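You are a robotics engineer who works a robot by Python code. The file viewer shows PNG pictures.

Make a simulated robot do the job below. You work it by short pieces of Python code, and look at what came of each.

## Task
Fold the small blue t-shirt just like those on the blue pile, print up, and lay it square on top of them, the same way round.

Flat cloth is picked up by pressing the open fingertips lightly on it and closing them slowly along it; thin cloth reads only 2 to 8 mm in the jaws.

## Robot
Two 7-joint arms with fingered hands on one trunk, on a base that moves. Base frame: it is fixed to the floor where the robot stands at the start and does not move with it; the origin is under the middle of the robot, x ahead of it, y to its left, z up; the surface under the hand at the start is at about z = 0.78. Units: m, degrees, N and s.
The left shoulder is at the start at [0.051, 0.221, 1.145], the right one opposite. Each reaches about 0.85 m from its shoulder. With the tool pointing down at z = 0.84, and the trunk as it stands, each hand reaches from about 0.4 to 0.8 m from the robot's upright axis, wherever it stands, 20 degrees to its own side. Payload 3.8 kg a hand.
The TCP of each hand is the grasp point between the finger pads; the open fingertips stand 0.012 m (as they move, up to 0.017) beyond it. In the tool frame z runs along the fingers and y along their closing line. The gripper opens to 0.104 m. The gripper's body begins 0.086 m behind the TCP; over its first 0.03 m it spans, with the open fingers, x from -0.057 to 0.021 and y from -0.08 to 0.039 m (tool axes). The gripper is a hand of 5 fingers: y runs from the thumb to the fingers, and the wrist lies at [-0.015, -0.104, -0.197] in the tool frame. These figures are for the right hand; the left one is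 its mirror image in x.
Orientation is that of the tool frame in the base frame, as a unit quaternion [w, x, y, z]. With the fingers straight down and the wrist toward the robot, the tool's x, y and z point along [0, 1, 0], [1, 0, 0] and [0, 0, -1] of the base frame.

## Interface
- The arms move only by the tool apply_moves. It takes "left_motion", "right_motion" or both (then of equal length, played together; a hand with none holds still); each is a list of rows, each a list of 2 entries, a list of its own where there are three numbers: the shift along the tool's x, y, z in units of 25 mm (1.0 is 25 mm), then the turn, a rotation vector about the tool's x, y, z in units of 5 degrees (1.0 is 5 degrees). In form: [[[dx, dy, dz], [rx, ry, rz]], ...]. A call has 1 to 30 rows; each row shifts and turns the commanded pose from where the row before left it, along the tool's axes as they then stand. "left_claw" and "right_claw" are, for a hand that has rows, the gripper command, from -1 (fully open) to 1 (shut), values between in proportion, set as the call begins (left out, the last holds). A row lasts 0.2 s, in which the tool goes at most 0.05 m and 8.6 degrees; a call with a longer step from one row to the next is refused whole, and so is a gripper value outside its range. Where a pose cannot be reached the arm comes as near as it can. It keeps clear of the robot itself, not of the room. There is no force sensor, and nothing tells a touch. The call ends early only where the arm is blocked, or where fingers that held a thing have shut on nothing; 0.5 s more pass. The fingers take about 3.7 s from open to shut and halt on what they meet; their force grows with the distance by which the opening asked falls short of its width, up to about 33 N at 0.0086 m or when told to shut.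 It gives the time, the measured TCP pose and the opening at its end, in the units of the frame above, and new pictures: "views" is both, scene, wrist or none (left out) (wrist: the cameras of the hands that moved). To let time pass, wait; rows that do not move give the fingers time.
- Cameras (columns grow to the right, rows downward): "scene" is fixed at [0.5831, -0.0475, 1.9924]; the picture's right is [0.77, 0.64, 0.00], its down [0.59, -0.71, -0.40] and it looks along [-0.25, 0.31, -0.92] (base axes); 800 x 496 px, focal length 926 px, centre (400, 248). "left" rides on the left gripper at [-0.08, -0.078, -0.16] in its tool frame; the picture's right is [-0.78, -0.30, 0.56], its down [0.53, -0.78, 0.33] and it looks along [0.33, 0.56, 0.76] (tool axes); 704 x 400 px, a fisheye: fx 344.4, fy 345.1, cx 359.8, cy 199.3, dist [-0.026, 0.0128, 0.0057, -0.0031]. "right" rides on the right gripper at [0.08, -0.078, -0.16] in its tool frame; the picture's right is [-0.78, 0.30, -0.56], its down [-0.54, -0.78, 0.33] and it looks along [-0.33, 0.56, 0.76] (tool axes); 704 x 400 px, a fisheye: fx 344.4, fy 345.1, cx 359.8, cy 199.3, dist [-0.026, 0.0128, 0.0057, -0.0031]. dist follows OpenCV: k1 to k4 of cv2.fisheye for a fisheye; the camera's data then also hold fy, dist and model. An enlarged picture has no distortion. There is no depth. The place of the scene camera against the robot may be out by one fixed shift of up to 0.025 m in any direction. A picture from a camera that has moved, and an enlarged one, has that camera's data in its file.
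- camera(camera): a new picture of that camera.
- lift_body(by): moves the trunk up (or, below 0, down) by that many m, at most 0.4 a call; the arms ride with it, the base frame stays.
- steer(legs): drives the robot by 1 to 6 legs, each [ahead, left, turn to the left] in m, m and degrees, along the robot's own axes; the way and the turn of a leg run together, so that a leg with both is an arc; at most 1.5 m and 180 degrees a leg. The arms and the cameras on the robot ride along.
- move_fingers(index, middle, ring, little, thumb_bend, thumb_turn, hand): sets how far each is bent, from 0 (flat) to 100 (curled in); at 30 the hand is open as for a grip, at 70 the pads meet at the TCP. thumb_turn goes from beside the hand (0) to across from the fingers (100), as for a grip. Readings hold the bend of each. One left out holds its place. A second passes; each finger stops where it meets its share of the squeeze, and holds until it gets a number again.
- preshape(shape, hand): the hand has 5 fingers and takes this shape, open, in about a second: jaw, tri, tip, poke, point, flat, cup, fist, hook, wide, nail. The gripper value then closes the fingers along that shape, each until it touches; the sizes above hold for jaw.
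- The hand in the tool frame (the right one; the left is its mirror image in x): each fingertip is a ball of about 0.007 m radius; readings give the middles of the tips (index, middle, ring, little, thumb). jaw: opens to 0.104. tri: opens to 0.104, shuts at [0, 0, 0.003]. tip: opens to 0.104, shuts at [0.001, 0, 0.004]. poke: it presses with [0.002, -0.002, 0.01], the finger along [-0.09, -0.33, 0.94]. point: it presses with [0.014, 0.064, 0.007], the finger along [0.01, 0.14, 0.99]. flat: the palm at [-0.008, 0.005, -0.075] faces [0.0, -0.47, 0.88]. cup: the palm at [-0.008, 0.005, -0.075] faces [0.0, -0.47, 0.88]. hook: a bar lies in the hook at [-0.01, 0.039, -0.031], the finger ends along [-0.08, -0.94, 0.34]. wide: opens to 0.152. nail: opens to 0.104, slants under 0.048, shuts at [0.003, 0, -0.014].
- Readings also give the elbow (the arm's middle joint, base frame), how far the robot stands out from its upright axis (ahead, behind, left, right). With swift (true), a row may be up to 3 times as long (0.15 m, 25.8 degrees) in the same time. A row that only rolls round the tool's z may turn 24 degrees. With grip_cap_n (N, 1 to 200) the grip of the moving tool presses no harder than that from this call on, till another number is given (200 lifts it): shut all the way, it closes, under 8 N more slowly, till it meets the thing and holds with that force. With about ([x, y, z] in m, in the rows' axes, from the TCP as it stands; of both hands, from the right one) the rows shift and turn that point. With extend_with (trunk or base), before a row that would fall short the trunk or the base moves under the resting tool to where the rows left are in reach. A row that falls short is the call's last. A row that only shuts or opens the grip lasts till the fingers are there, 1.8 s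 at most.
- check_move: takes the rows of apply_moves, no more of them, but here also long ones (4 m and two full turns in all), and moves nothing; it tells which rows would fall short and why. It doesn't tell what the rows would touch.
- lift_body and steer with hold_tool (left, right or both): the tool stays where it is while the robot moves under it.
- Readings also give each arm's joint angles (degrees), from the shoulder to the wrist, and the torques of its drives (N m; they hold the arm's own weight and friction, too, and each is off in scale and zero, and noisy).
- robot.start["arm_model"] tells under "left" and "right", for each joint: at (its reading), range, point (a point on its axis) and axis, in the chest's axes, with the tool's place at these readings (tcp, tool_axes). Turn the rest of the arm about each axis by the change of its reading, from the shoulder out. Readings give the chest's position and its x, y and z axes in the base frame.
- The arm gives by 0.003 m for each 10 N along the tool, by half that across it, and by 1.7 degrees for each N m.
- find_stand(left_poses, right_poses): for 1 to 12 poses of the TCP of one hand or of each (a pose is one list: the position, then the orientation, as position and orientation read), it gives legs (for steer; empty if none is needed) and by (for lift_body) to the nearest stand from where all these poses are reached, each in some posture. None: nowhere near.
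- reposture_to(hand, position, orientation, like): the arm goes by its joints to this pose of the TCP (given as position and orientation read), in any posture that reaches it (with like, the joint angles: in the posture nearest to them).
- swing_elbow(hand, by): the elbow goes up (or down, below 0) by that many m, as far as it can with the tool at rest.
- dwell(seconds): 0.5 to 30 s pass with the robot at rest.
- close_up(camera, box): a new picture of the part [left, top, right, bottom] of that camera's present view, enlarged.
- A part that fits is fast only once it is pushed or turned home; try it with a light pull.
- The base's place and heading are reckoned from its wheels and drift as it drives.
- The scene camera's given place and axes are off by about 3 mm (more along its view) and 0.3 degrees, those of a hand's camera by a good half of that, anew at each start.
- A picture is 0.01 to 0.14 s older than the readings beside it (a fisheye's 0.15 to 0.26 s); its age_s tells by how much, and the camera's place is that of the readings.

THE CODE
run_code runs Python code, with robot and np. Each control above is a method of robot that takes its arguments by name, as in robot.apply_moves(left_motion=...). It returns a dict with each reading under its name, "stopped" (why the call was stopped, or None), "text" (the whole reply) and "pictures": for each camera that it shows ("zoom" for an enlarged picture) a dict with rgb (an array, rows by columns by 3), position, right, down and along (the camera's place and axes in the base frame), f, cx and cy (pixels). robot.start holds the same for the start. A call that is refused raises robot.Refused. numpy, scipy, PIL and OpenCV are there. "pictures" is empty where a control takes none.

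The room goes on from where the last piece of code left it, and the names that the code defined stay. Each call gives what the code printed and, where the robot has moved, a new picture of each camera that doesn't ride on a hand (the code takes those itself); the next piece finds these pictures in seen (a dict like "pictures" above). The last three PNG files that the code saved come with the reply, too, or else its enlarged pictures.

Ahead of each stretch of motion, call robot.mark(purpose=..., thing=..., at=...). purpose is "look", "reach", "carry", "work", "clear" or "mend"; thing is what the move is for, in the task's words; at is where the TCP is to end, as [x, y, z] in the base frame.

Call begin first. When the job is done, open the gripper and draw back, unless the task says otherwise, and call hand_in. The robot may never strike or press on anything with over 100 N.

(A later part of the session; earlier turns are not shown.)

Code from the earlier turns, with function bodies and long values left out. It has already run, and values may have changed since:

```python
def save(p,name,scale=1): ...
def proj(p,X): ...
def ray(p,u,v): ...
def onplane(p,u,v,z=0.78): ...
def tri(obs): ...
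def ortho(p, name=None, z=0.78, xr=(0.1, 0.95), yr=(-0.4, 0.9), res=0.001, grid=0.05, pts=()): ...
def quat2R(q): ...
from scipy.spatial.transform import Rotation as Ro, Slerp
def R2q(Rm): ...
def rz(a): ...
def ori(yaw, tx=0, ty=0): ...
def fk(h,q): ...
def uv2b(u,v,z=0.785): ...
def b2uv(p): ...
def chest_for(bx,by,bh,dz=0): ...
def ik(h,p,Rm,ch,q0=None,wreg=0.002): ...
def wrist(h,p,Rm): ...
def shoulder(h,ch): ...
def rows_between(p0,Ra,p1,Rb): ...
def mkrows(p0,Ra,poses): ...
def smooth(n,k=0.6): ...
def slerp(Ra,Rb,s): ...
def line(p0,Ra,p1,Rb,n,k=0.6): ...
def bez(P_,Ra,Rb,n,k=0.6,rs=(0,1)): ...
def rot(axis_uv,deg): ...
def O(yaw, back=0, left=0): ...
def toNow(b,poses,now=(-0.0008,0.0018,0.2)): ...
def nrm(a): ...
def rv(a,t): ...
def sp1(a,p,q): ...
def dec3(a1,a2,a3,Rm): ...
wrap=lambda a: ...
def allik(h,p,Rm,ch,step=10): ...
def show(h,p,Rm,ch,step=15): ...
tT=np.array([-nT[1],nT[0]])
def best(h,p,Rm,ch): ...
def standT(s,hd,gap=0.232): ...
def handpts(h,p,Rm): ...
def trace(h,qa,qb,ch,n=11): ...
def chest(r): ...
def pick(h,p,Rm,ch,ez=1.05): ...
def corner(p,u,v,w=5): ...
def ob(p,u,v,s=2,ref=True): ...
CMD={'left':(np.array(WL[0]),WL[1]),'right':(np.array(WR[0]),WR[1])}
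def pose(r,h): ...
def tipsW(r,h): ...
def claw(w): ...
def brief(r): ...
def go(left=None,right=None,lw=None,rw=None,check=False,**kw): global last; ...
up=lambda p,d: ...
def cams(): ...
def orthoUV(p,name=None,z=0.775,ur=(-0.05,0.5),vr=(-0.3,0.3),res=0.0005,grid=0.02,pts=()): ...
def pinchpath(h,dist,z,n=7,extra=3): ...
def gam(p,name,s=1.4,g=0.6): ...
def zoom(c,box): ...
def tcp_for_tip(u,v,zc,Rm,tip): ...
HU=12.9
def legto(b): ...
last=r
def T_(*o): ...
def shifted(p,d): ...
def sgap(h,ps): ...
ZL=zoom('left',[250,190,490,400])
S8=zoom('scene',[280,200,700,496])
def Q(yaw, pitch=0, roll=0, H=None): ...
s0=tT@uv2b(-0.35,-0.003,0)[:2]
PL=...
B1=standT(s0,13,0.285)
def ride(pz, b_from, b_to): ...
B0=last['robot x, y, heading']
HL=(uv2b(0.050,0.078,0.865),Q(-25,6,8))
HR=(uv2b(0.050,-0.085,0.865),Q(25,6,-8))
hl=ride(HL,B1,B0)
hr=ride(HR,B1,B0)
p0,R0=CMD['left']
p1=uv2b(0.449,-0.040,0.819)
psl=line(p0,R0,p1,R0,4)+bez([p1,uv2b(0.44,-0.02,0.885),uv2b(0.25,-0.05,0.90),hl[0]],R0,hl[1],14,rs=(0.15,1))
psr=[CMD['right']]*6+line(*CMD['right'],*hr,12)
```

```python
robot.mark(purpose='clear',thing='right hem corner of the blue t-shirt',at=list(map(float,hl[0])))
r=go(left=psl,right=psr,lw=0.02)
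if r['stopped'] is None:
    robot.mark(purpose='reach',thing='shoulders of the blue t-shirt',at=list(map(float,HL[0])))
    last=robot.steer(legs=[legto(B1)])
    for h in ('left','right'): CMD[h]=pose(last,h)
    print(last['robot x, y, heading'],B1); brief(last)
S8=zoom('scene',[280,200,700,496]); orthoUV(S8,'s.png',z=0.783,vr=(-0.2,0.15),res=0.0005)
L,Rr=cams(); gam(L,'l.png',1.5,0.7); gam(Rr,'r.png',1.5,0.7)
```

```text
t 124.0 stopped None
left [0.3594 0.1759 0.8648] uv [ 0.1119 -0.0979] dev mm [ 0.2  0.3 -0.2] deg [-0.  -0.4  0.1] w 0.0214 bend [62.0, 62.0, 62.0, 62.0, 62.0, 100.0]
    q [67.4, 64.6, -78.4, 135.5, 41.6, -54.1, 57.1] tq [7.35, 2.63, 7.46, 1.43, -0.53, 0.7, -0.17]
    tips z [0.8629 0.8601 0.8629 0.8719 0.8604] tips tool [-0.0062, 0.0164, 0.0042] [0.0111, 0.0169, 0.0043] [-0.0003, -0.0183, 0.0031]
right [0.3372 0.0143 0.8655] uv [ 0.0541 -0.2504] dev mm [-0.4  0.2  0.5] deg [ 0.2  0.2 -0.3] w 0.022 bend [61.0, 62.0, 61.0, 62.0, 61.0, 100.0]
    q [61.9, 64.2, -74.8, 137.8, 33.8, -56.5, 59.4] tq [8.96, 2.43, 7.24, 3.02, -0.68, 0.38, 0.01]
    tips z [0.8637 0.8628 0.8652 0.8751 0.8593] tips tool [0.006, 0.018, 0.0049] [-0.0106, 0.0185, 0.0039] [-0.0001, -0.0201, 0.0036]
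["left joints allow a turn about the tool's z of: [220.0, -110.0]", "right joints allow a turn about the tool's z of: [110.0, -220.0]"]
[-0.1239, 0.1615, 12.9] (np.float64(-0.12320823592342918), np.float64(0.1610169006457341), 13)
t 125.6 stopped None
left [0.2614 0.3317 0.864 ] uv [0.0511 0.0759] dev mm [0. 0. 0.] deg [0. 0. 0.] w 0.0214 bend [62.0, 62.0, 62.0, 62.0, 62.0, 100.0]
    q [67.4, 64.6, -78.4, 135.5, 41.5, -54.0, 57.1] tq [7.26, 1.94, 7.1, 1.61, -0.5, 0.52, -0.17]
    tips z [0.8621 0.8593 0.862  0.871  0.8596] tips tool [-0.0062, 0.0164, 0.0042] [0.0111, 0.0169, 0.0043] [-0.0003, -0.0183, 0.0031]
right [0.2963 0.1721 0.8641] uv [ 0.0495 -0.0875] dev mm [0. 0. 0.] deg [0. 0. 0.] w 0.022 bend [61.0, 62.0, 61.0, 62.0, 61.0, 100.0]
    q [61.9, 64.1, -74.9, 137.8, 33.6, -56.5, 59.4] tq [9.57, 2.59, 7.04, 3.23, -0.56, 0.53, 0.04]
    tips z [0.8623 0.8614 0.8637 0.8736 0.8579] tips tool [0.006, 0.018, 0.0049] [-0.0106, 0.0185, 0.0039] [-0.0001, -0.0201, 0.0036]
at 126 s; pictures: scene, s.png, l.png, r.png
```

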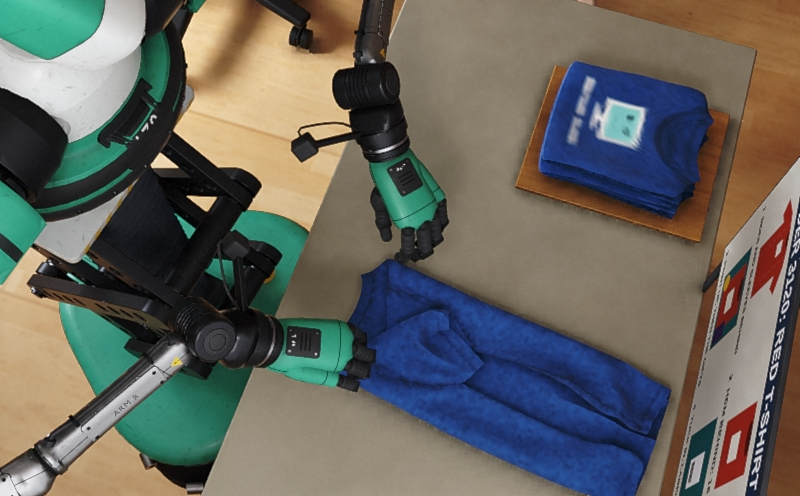

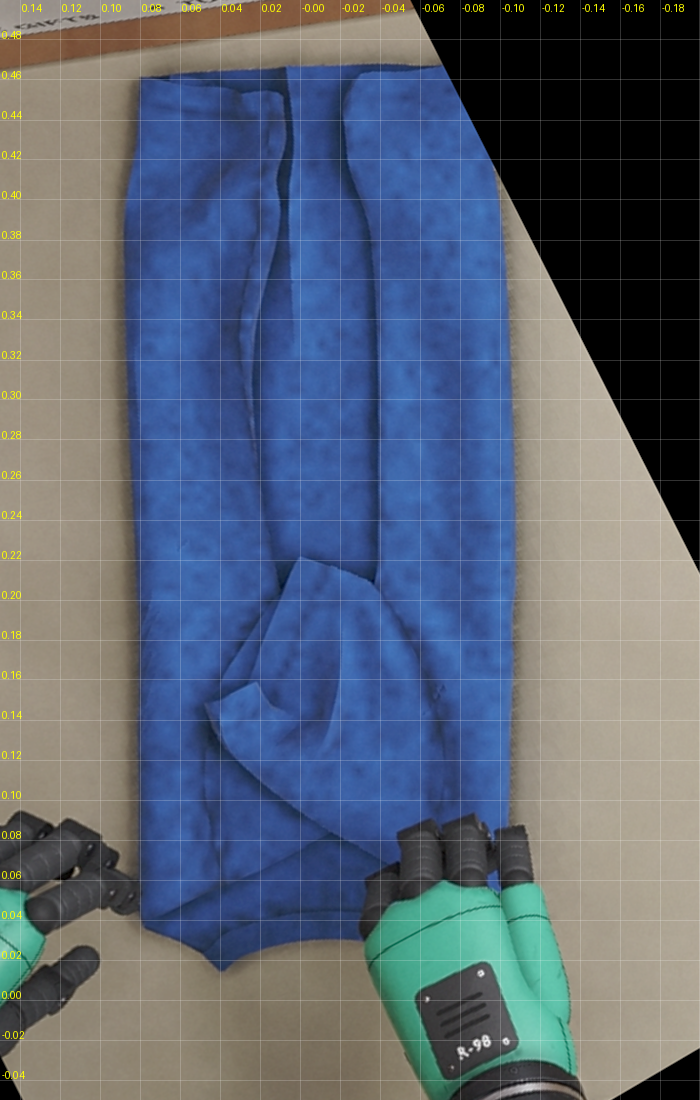

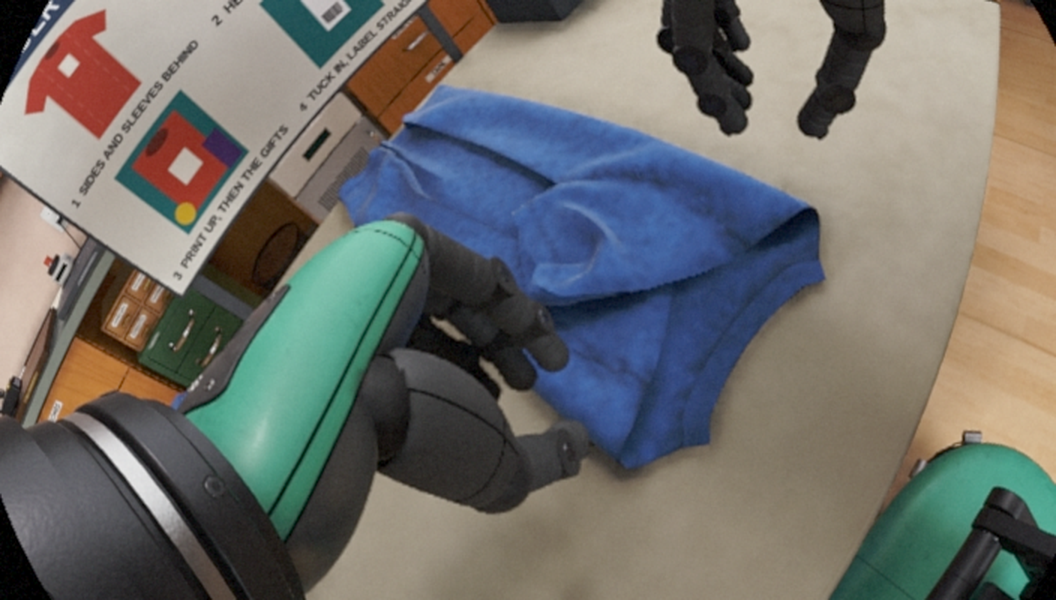

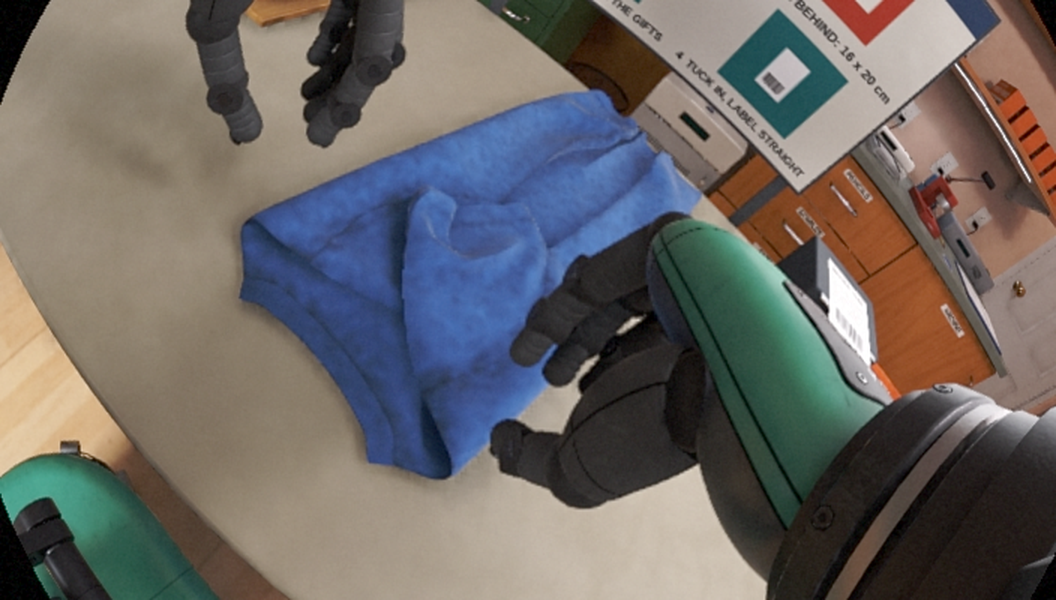

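```python
ZL=zoom('left',[340,100,600,340]); ZR=zoom('right',[140,110,380,340])
a=orthoUV(ZL,None,z=0.782,ur=(-0.02,0.14),vr=(-0.13,0.12),res=0.00025,grid=0.01)
b=orthoUV(ZR,None,z=0.782,ur=(-0.02,0.14),vr=(-0.13,0.12),res=0.00025,grid=0.01)
a.save('ol.png'); b.save('or.png'); gam(ZL,'zl.png',1.3,0.7)
```

```text
at 126 s; pictures: ol.png, or.png, zl.png
```

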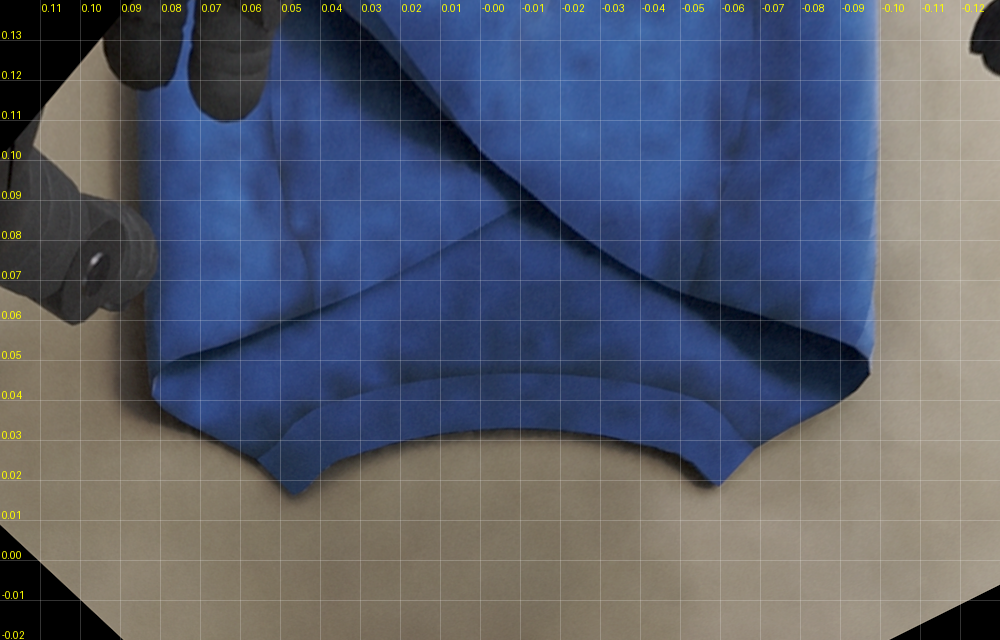

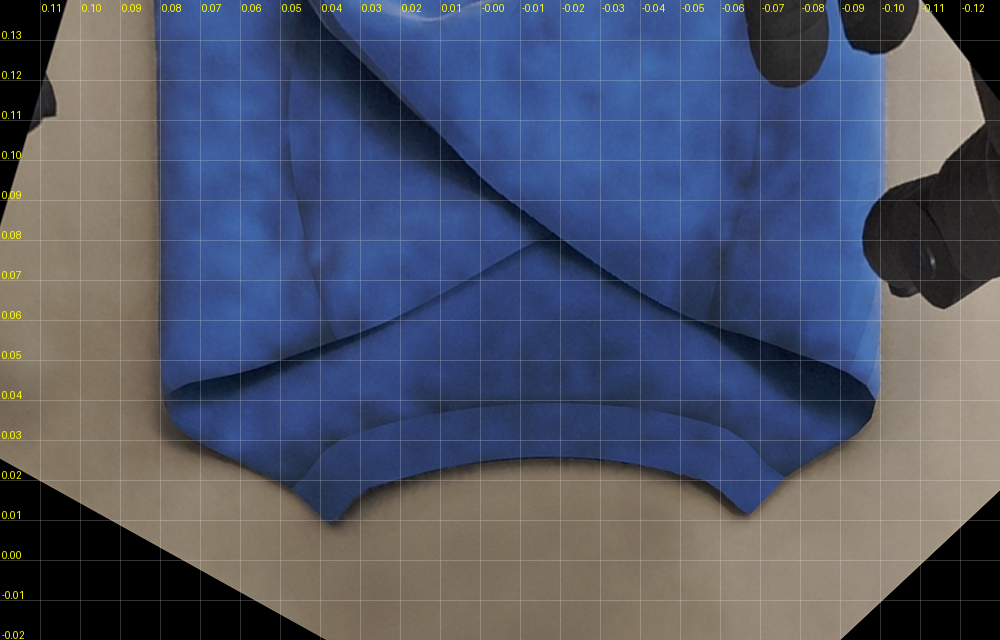

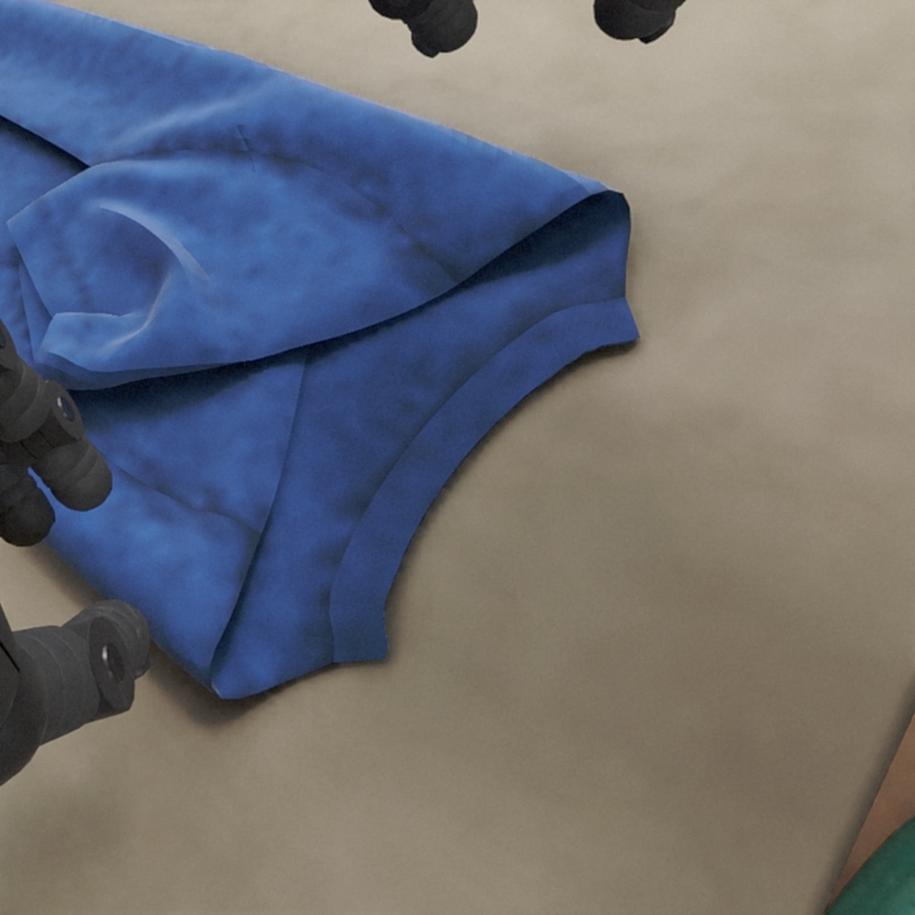

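```python
def fromthumb(u,v,z,Rm,w):
    y=Rm[:,1].copy(); y[2]=0; y=nrm(y); p=uv2b(u,v,z)+y*(w/2+0.0072)
    zz=Rm[:,2]*0.003; p[:2]-=zz[:2]; return p
RL=Q(-24,6,8); RR=Q(24,6,-8)
GL=(fromthumb(0.0275,0.071,0.788,RL,0.046),RL); GR=(fromthumb(0.022,-0.088,0.788,RR,0.046),RR)
print(b2uv(GL[0]),b2uv(GR[0]))
psl=bez([CMD['left'][0],up(GL[0],0.04),GL[0]],CMD['left'][1],RL,7); psr=bez([CMD['right'][0],up(GR[0],0.04),GR[0]],CMD['right'][1],RR,7)
yl=nrm(RL[:,1]*[1,1,0]); yr=nrm(RR[:,1]*[1,1,0])
go(left=psl+[(GL[0]+yl*0.024,RL)],right=psr+[(GR[0]+yr*0.024,RR)],check=True)
```

```text
[0.05652075 0.07043206] [ 0.0416183  -0.06701978]
every row is in reach
at 126 s; pictures: scene
```

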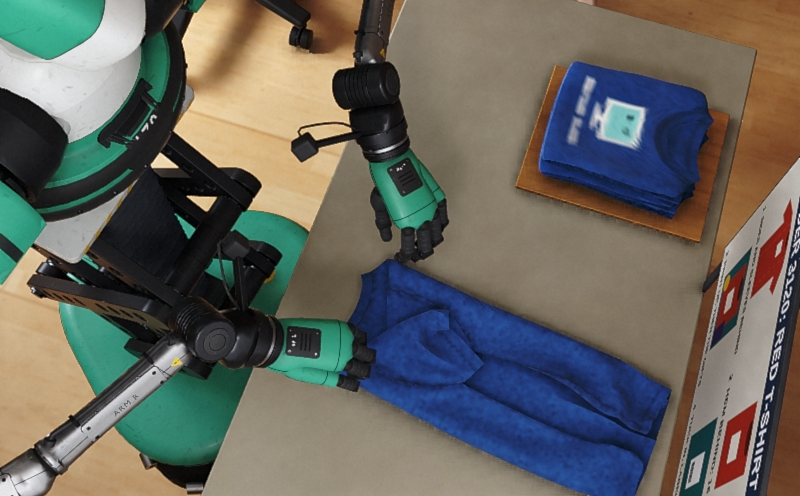

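```python
R0=np.array([[0,1,0],[1,0,0],[0,0,-1.]])
RDOWN=R0.copy()
def Q(yaw,pitch=0,roll=0,H=None):
    return rz((HU if H is None else H)+yaw)@RDOWN@Ro.from_rotvec(np.radians([-pitch,-roll,0])).as_matrix()
print(np.round(Q(0,10,0,0)[:,2],3),np.round(Q(0,0,10,0)[:,2],3))
RL=Q(-24,6,8); RR=Q(24,6,-8)
GL=(fromthumb(0.0275,0.071,0.788,RL,0.046),RL); GR=(fromthumb(0.022,-0.088,0.788,RR,0.046),RR)
print(b2uv(GL[0]),b2uv(GR[0]))
psl=bez([CMD['left'][0],up(GL[0],0.04),GL[0]],CMD['left'][1],RL,7); psr=bez([CMD['right'][0],up(GR[0],0.04),GR[0]],CMD['right'][1],RR,7)
yl=nrm(RL[:,1]*[1,1,0]); yr=nrm(RR[:,1]*[1,1,0])
go(left=psl+[(GL[0]+yl*0.024,RL)],right=psr+[(GR[0]+yr*0.024,RR)],check=True)
assert abs(b2uv(GL[0])[1]-0.059)<0.003 and abs(b2uv(GR[0])[1]+0.076)<0.003
robot.mark(purpose='reach',thing='shoulders of the blue t-shirt',at=list(map(float,GL[0])))
go(left=psl,right=psr,lw=0.046,rw=0.046)
for h in ('left','right'): print(h,[np.round(b2uv(t),4) for t in tipsW(last,h)])
ZL=zoom('left',[270,130,530,380]); ZR=zoom('right',[190,130,450,380]); gam(ZL,'zl.png',1.3,0.7); gam(ZR,'zr.png',1.3,0.7)
```

```text
[ 0.174  0.    -0.985] [ 0.    -0.174 -0.985]
[0.05506236 0.05942703] [ 0.04956236 -0.07642703]
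every row is in reach
t 127.6 stopped None
left [0.2675 0.3156 0.7933] uv [0.0535 0.0588] dev mm [-1.4 -1.   5.3] deg [ 0.  -0.1 -0.3] w 0.0459 bend [52.0, 52.0, 52.0, 52.0, 51.0, 100.0]
    q [57.8, 57.8, -81.8, 128.5, 23.7, -51.0, 63.7] tq [3.74, 2.46, 3.32, 0.64, -0.23, -0.22, -0.31]
    tips z [0.7927 0.791  0.7935 0.8026 0.7866] tips tool [-0.0055, 0.0297, 0.0046] [0.011, 0.0298, 0.004] [0.0007, -0.031, 0.0034]
right [0.2924 0.1824 0.7927] uv [ 0.048  -0.0766] dev mm [-1.5 -0.5  4.7] deg [-0.1 -0.  -0.1] w 0.0453 bend [52.0, 52.0, 52.0, 52.0, 52.0, 100.0]
    q [53.8, 58.7, -78.3, 129.6, 23.3, -51.8, 62.2] tq [7.16, 2.09, 3.92, 1.77, -0.29, -0.18, -0.12]
    tips z [0.7931 0.7906 0.7919 0.8025 0.7868] tips tool [0.0055, 0.0312, 0.0036] [-0.0112, 0.0304, 0.0038] [0.0, -0.03, 0.0028]
["left joints allow a turn about the tool's z of: [30.0, -120.0]", "right joints allow a turn about the tool's z of: [110.0, -30.0]"]
left [array([0.0784, 0.0411]), array([0.0853, 0.056 ]), array([0.0932, 0.071 ]), array([0.0993, 0.0855]), array([0.0257, 0.0713])]
right [array([ 0.0744, -0.0586]), array([ 0.0805, -0.074 ]), array([ 0.0875, -0.0898]), array([ 0.0945, -0.1045]), array([ 0.0208, -0.088 ])]
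at 128 s; pictures: scene, zl.png, zr.png
```

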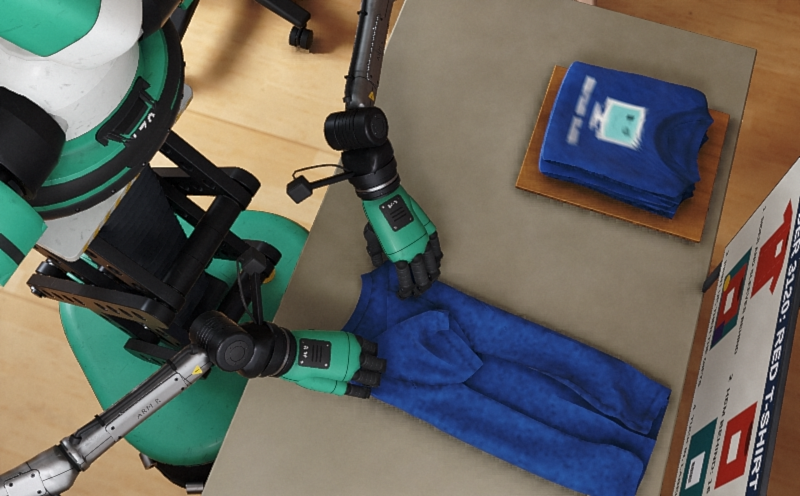

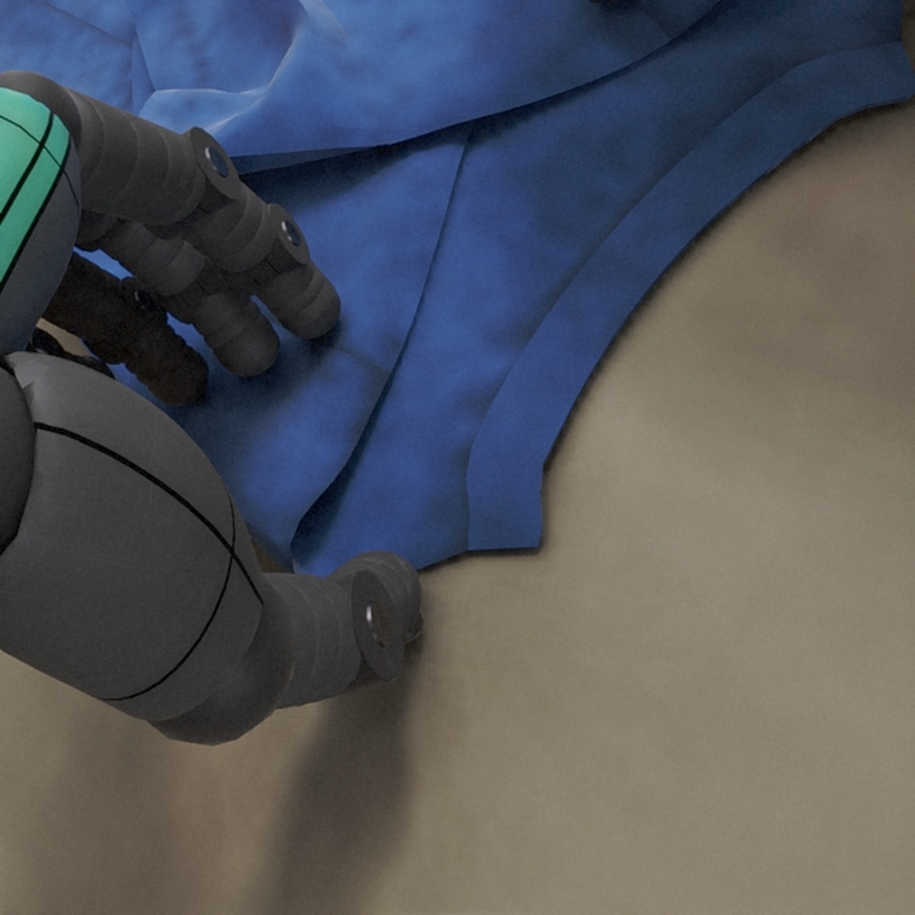

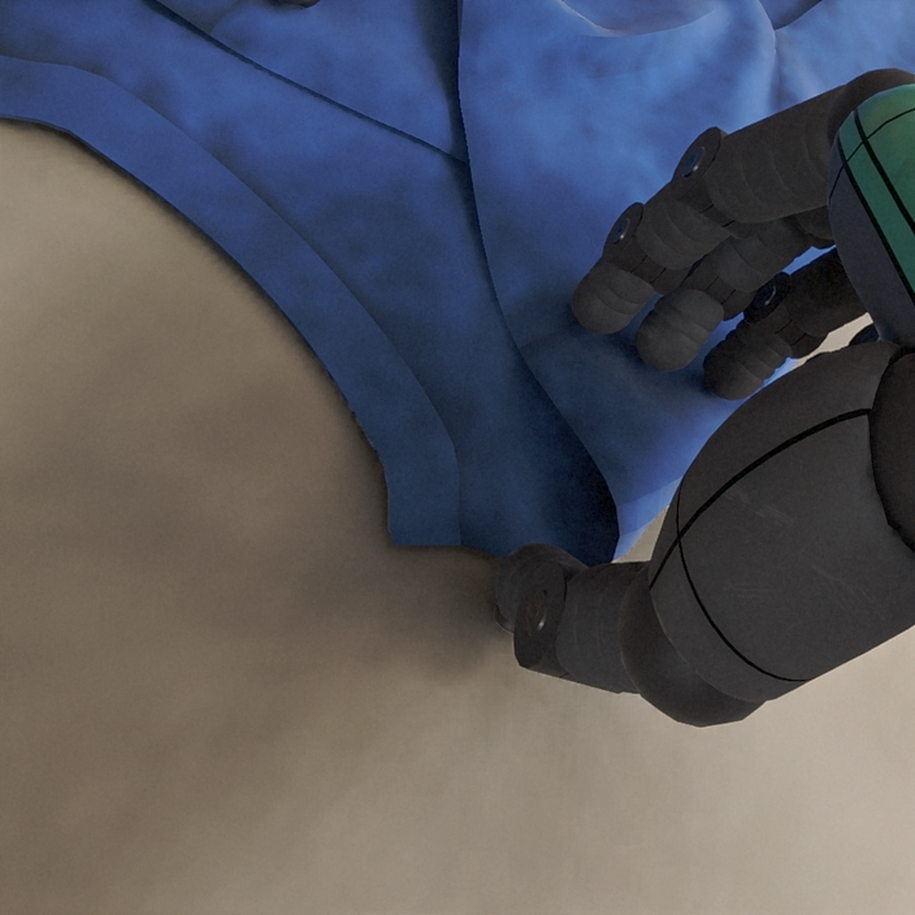

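```python
robot.mark(purpose='work',thing='shoulders of the blue t-shirt',at=list(map(float,GL[0]+yl*0.023)))
go(left=pinchpath('left',0.014,0.788,5,0),right=pinchpath('right',0.014,0.788,5,0),lw=0.018,rw=0.018)
for h in ('left','right'): print(h,[np.round(b2uv(t),4) for t in tipsW(last,h)])
ZL=zoom('left',[270,130,530,380]); ZR=zoom('right',[190,130,450,380]); gam(ZL,'zl.png',1.3,0.7); gam(ZR,'zr.png',1.3,0.7)
```

```text
t 129.0 stopped None
left [0.2823 0.3129 0.7926] uv [0.0673 0.0529] dev mm [-0.4 -1.1  4.6] deg [-0.  -0.6 -0.4] w 0.0112 bend [70.0, 69.0, 69.0, 69.0, 66.0, 100.0]
    q [58.3, 55.7, -81.4, 126.0, 24.2, -50.7, 62.8] tq [4.93, 3.79, 4.5, 0.55, -0.1, -0.37, -0.24]
    tips z [0.7915 0.7889 0.7895 0.7998 0.7917] tips tool [-0.0061, 0.0094, 0.0031] [0.011, 0.0098, 0.0034] [-0.0012, -0.0067, 0.0003]
right [0.3038 0.1919 0.7911] uv [ 0.0612 -0.0699] dev mm [-1.3  0.7  3.1] deg [-0.  -0.4 -0.1] w 0.0133 bend [70.0, 69.0, 69.0, 68.0, 66.0, 100.0]
    q [54.5, 56.3, -78.0, 127.0, 24.0, -51.8, 61.3] tq [7.55, 3.28, 5.37, 3.11, -0.29, -0.09, 0.05]
    tips z [0.7901 0.7888 0.7892 0.7979 0.7922] tips tool [0.0066, 0.0104, 0.0031] [-0.0111, 0.0115, 0.0021] [0.0005, -0.0051, -0.0016]
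["left joints allow a turn about the tool's z of: [30.0, -120.0]", "right joints allow a turn about the tool's z of: [120.0, -30.0]"]
left [array([0.0734, 0.0431]), array([0.0809, 0.0582]), array([0.0867, 0.0736]), array([0.0934, 0.0891]), array([0.0607, 0.0544])]
right [array([ 0.0682, -0.0593]), array([ 0.0763, -0.075 ]), array([ 0.0817, -0.0894]), array([ 0.0884, -0.1061]), array([ 0.0563, -0.0717])]
at 129 s; pictures: scene, zl.png, zr.png
```

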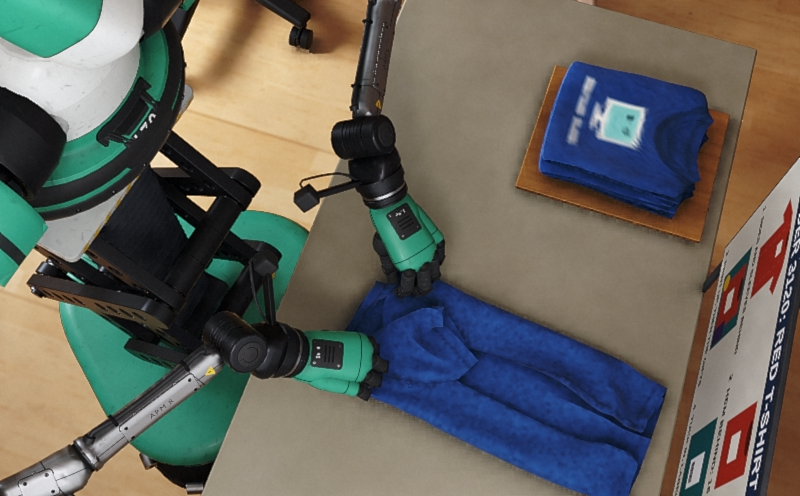

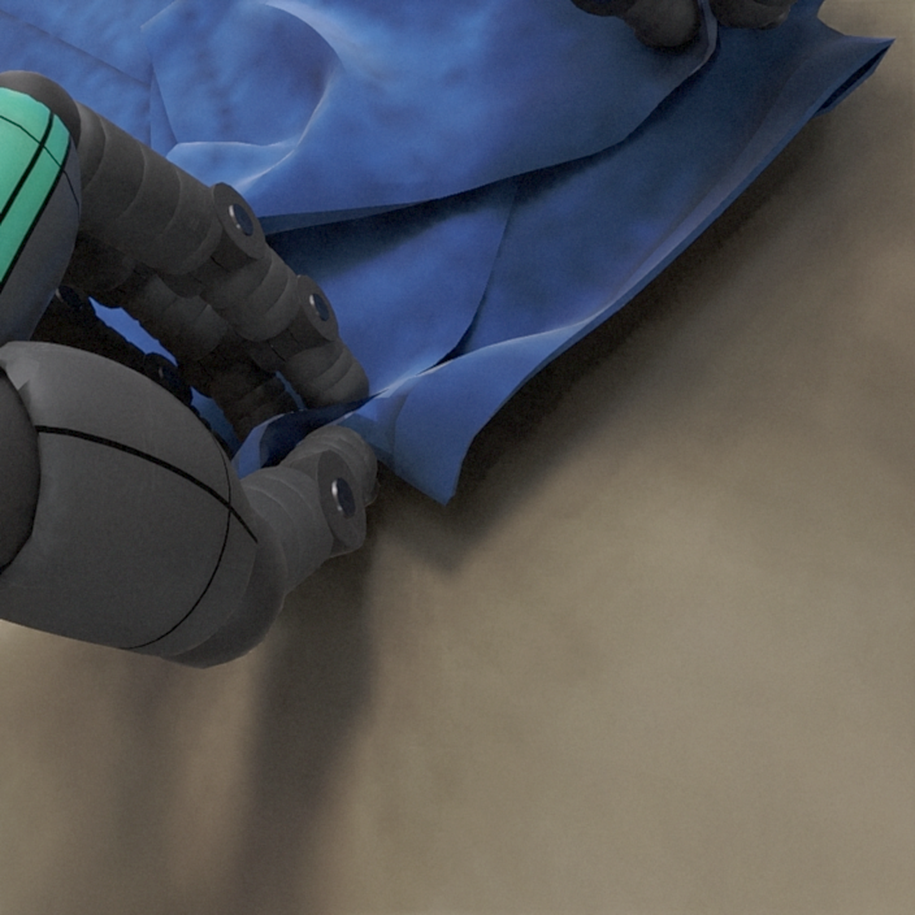

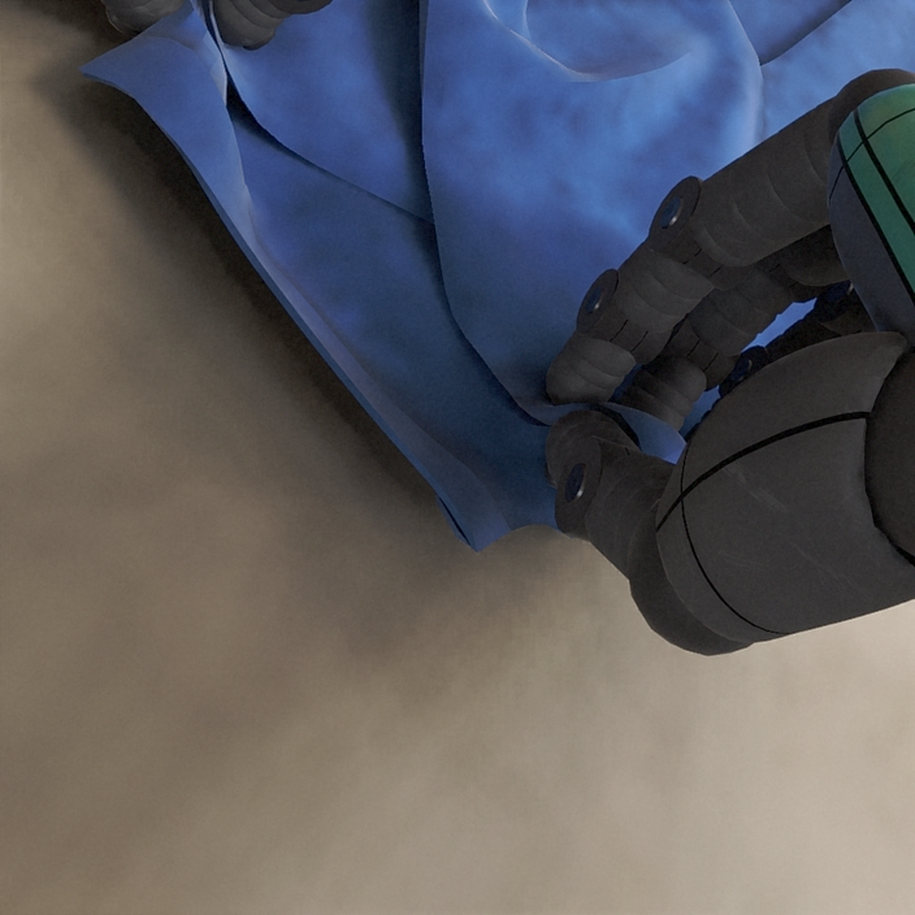

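```python
Z1=zoom('left',[420,60,560,200]); Z2=zoom('right',[160,60,300,200]); gam(Z1,'z1.png',1.3,0.6); gam(Z2,'z2.png',1.3,0.6)
S8=zoom('scene',[280,200,700,496]); orthoUV(S8,'s.png',z=0.783,vr=(-0.2,0.15),res=0.0005)
```

```text
at 130 s; pictures: z1.png, z2.png, s.png
```

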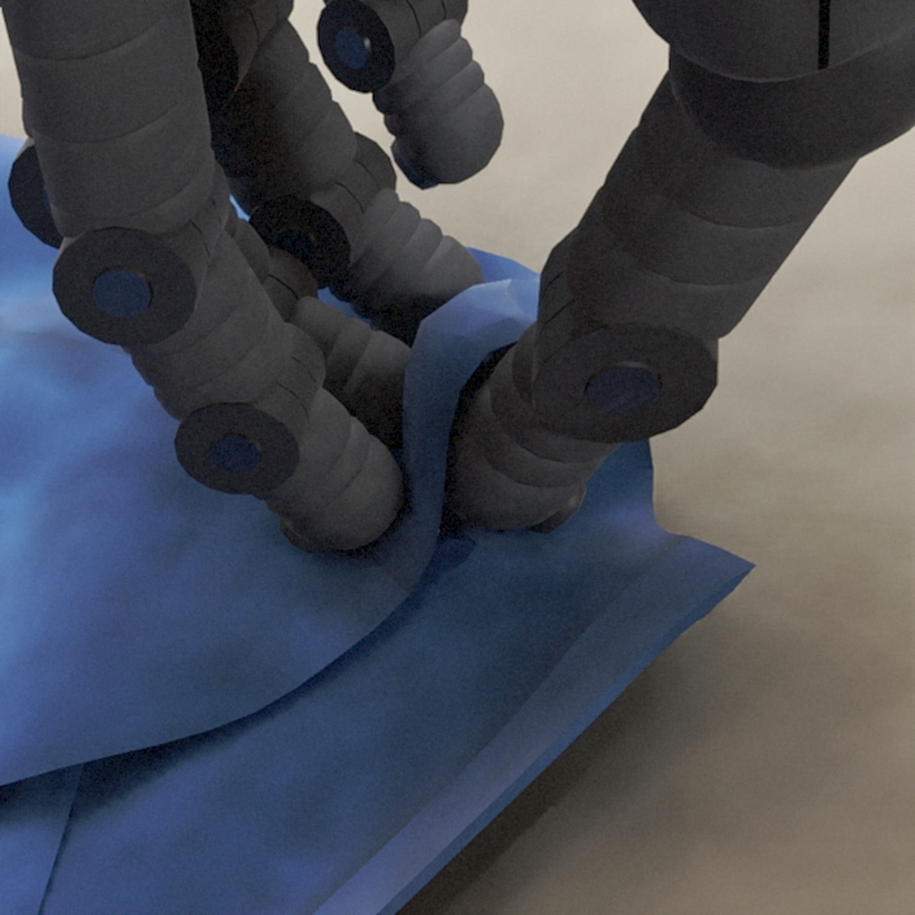

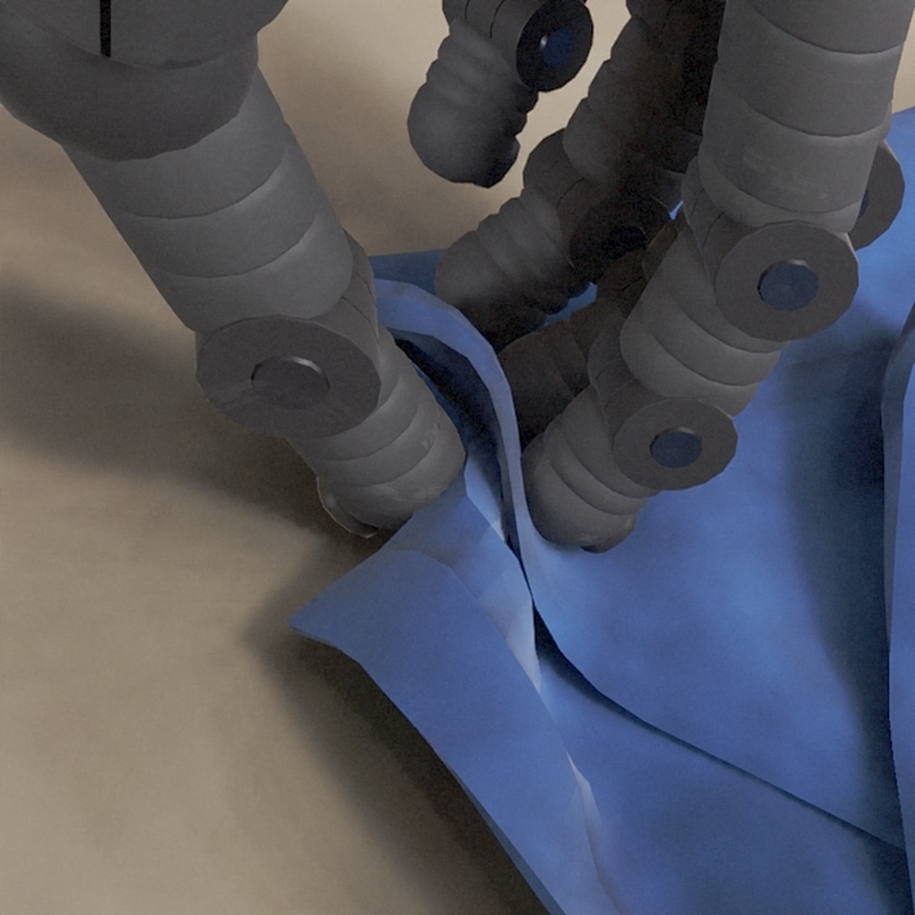

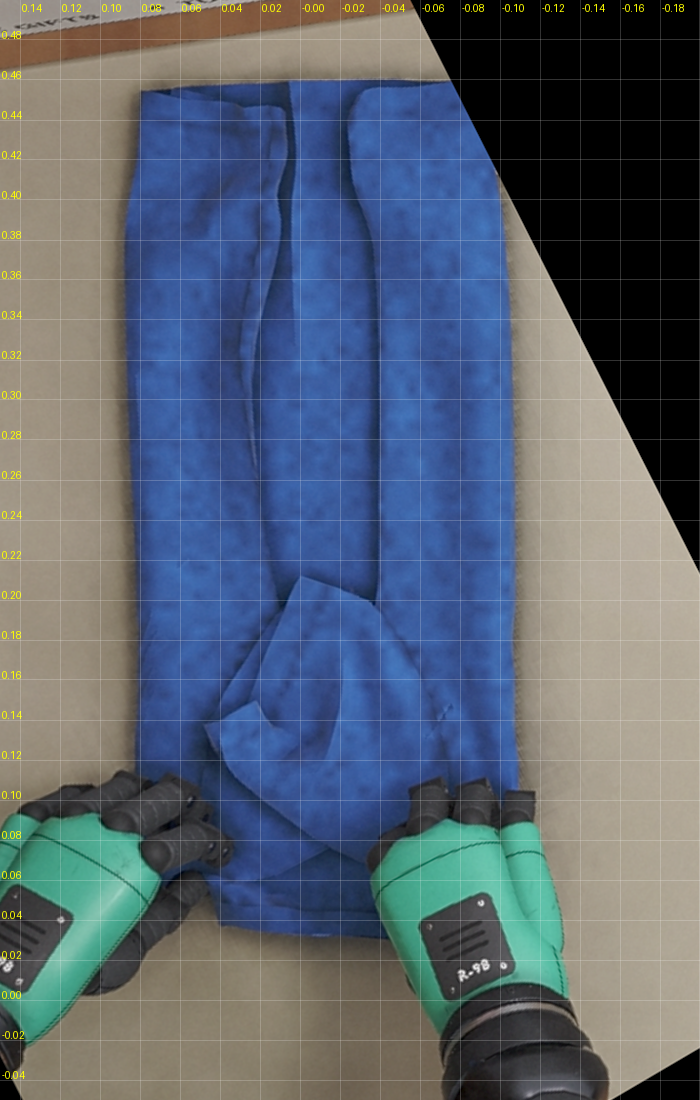

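```python
for u,v in ((505,530),(555,532),(475,550)): print(np.round(b2uv(onplane(ZR,u/1.3,v/1.3,0.783)),4))
RR2=Q(24,3,-5)
pr=fromthumb(0.026,-0.086,0.806,RR2,0.046)
robot.mark(purpose='mend',thing='right shoulder of the blue t-shirt',at=list(map(float,pr)))
p_,R_=CMD['right']
psr=bez([p_,up(p_,0.018),pr],R_,RR2,7)
psl=pinchpath('left',0.005,0.789,3,4)
go(left=psl,right=psr,lw=0.0,rw=0.046)
ZL=zoom('left',[270,130,530,380]); ZR=zoom('right',[190,130,450,380]); gam(ZR,'zr.png',1.3,0.7)
Z2=zoom('right',[140,50,300,210]); gam(Z2,'z2.png',1.3,0.6)
orthoUV(ZR,'or.png',z=0.783,ur=(-0.02,0.14),vr=(-0.13,0.06),res=0.00025,grid=0.01,pts=tipsW(last,'right'))
```

```text
[ 0.0394 -0.0723]
[ 0.0467 -0.0793]
[ 0.0325 -0.0709]
t 131.7 stopped None
left [0.2876 0.3119 0.793 ] uv [0.0722 0.0507] dev mm [ 0.  -1.1  4. ] deg [-0.1 -0.5 -0.4] w 0.0 bend [69.0, 71.0, 73.0, 72.0, 69.0, 100.0]
    q [58.7, 54.9, -81.2, 125.1, 25.0, -50.8, 62.4] tq [4.96, 2.45, 4.56, 1.09, -0.26, 0.07, -0.15]
    tips z [0.789  0.7902 0.7917 0.7998 0.7903] tips tool [-0.0058, 0.0066, 0.0056] [0.0101, 0.0048, 0.002] [-0.001, -0.0075, 0.002]
right [0.2959 0.1859 0.8068] uv [ 0.0522 -0.074 ] dev mm [-1.4 -0.2  0.8] deg [ 0.1 -0.3 -0.2] w 0.0462 bend [52.0, 52.0, 52.0, 52.0, 52.0, 100.0]
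    q [58.5, 56.2, -78.9, 130.0, 28.0, -58.7, 60.1] tq [10.34, 1.93, 7.33, 3.35, -0.61, 0.37, -0.02]
    tips z [0.8045 0.8037 0.8066 0.8172 0.8015] tips tool [0.0068, 0.0296, 0.0046] [-0.0108, 0.0305, 0.004] [-0.0004, -0.031, 0.0035]
["left joints allow a turn about the tool's z of: [30.0, -120.0]", "right joints allow a turn about the tool's z of: [110.0, -220.0]"]
at 132 s; pictures: scene, zr.png, z2.png, or.png
```

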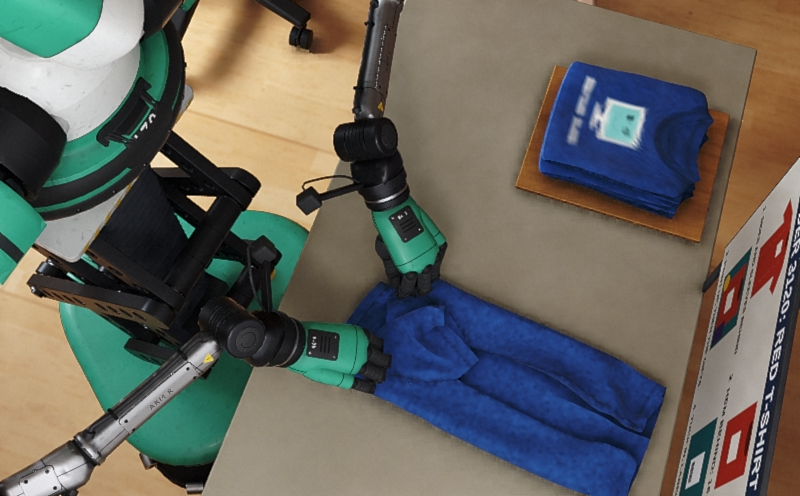

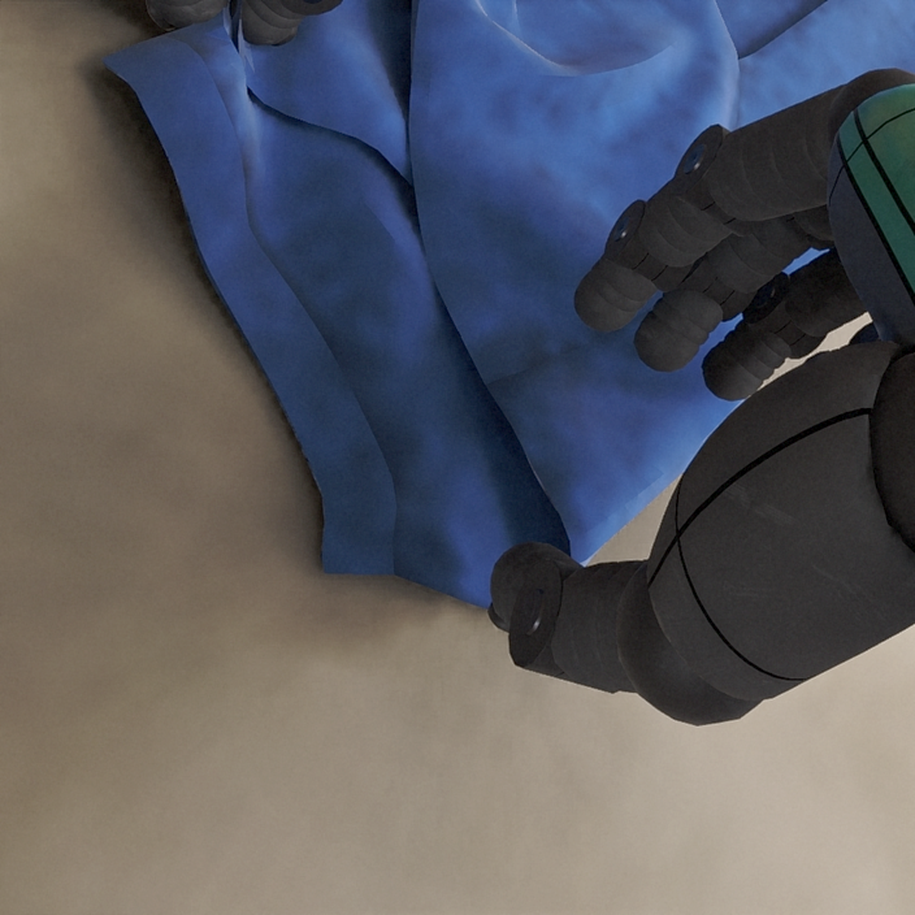

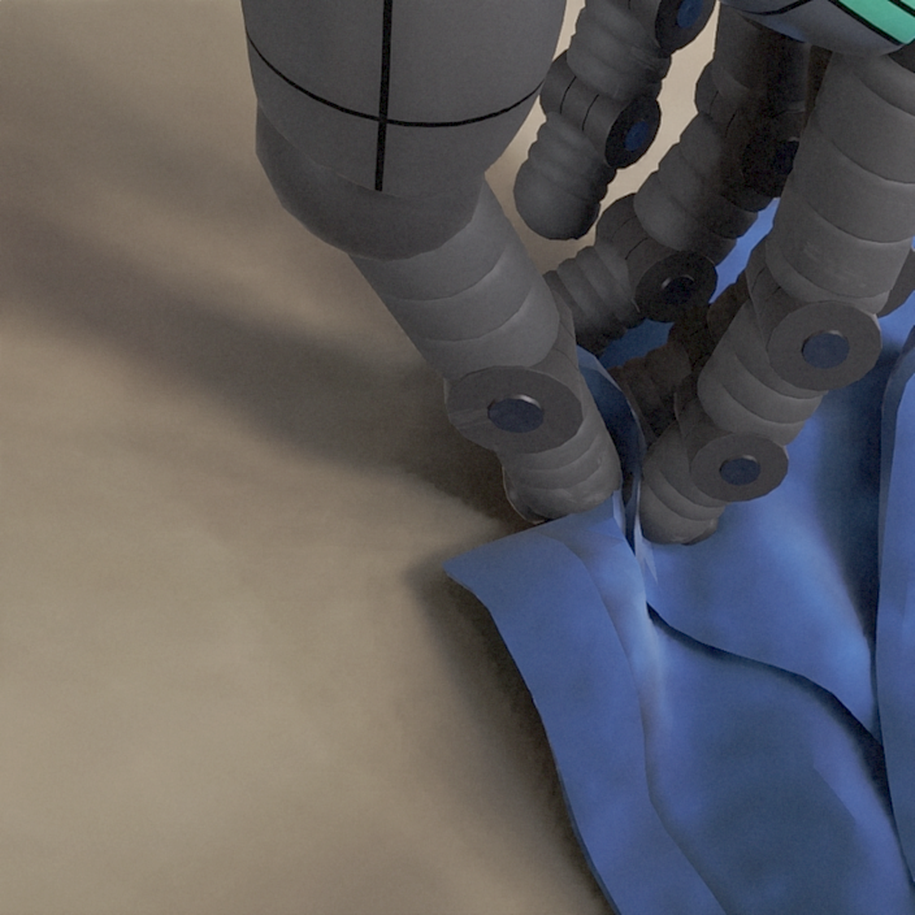

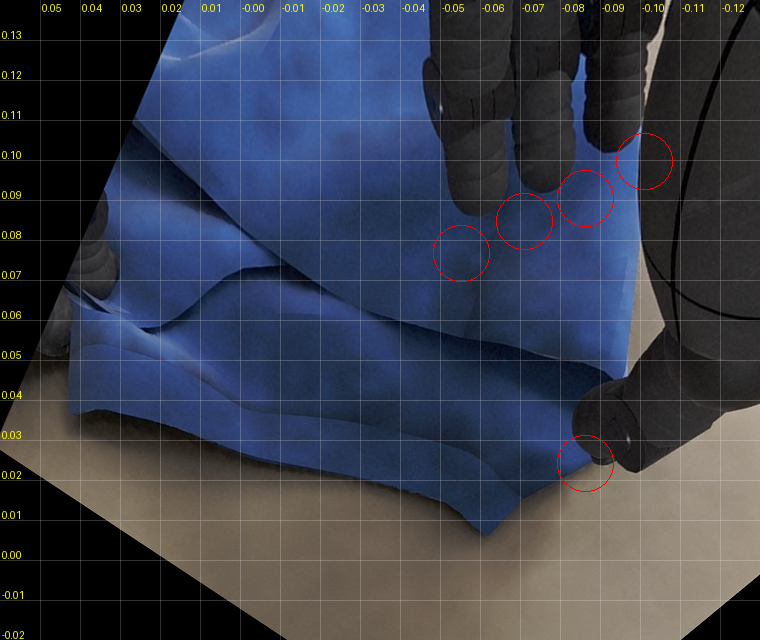

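```python
RR2=Q(22,3.5,-5)
GR=(fromthumb(0.0275,-0.081,0.789,RR2,0.046),RR2)
go(right=line(*CMD['right'],*GR,3))
print([np.round(b2uv(t),4) for t in tipsW(last,'right')])
go(right=pinchpath('right',0.015,0.7895,5,0),rw=0.018)
print([np.round(b2uv(t),4) for t in tipsW(last,'right')])
ZR=zoom('right',[190,130,450,380]); gam(ZR,'zr.png',1.3,0.7)
Z1=zoom('left',[420,50,580,210]); gam(Z1,'z1.png',1.3,0.6)
```

```text
t 132.8 stopped None
left [0.2876 0.3116 0.793 ] uv [0.0722 0.0504] dev mm [ 0.  -1.4  4. ] deg [-0.1 -0.7 -0.3] w 0.0 bend [69.0, 71.0, 73.0, 72.0, 69.0, 100.0]
    q [58.7, 54.9, -81.2, 125.0, 24.9, -50.7, 62.4] tq [4.84, 2.3, 4.58, 1.21, -0.21, -0.1, -0.19]
    tips z [0.7898 0.7891 0.7917 0.7998 0.7903] tips tool [-0.0069, 0.0068, 0.005] [0.0108, 0.0042, 0.0029] [-0.001, -0.0075, 0.002]
right [0.2972 0.1901 0.7918] uv [ 0.0544 -0.0702] dev mm [-1.  -0.3  2.8] deg [-0.2 -0.1 -0.1] w 0.0465 bend [52.0, 53.0, 52.0, 52.0, 51.0, 100.0]
    q [56.5, 54.0, -79.3, 128.1, 24.1, -59.4, 62.7] tq [8.65, 1.95, 5.28, 2.97, -0.22, 0.04, 0.01]
    tips z [0.7896 0.7888 0.7917 0.8023 0.7864] tips tool [0.0068, 0.0296, 0.0046] [-0.0108, 0.0305, 0.004] [-0.0004, -0.031, 0.0035]
["right joints allow a turn about the tool's z of: [70.0, -220.0]"]
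[array([ 0.0794, -0.0525]), array([ 0.0868, -0.0685]), array([ 0.0922, -0.0838]), array([ 0.1009, -0.0989]), array([ 0.0259, -0.0816])]
t 134.3 stopped None
left [0.2876 0.3115 0.793 ] uv [0.0721 0.0503] dev mm [ 0.  -1.5  4. ] deg [-0.1 -0.7 -0.3] w 0.0 bend [69.0, 71.0, 73.0, 72.0, 69.0, 100.0]
    q [58.7, 54.9, -81.2, 125.1, 25.0, -50.8, 62.4] tq [4.86, 2.81, 4.57, 1.02, -0.25, -0.1, -0.21]
    tips z [0.7898 0.7891 0.7917 0.7998 0.7903] tips tool [-0.0069, 0.0068, 0.005] [0.0108, 0.0042, 0.0029] [-0.001, -0.0075, 0.002]
right [0.3093 0.1985 0.7914] uv [ 0.0681 -0.0647] dev mm [-1.2 -0.5  1.9] deg [-0.2 -0.1 -0. ] w 0.0115 bend [70.0, 68.0, 69.0, 70.0, 66.0, 100.0]
    q [57.3, 52.0, -78.9, 125.3, 25.4, -59.1, 61.5] tq [9.89, 1.51, 6.02, 3.25, -0.41, 0.1, 0.06]
    tips z [0.7895 0.789  0.7892 0.8009 0.7906] tips tool [0.0059, 0.0091, 0.003] [-0.0111, 0.0106, 0.0021] [0.0012, -0.0075, 0.0005]
["right joints allow a turn about the tool's z of: [70.0, -220.0]"]
[array([ 0.0744, -0.0555]), array([ 0.0821, -0.0708]), array([ 0.0857, -0.0863]), array([ 0.093 , -0.1018]), array([ 0.0607, -0.0663])]
at 135 s; pictures: scene, zr.png, z1.png
```

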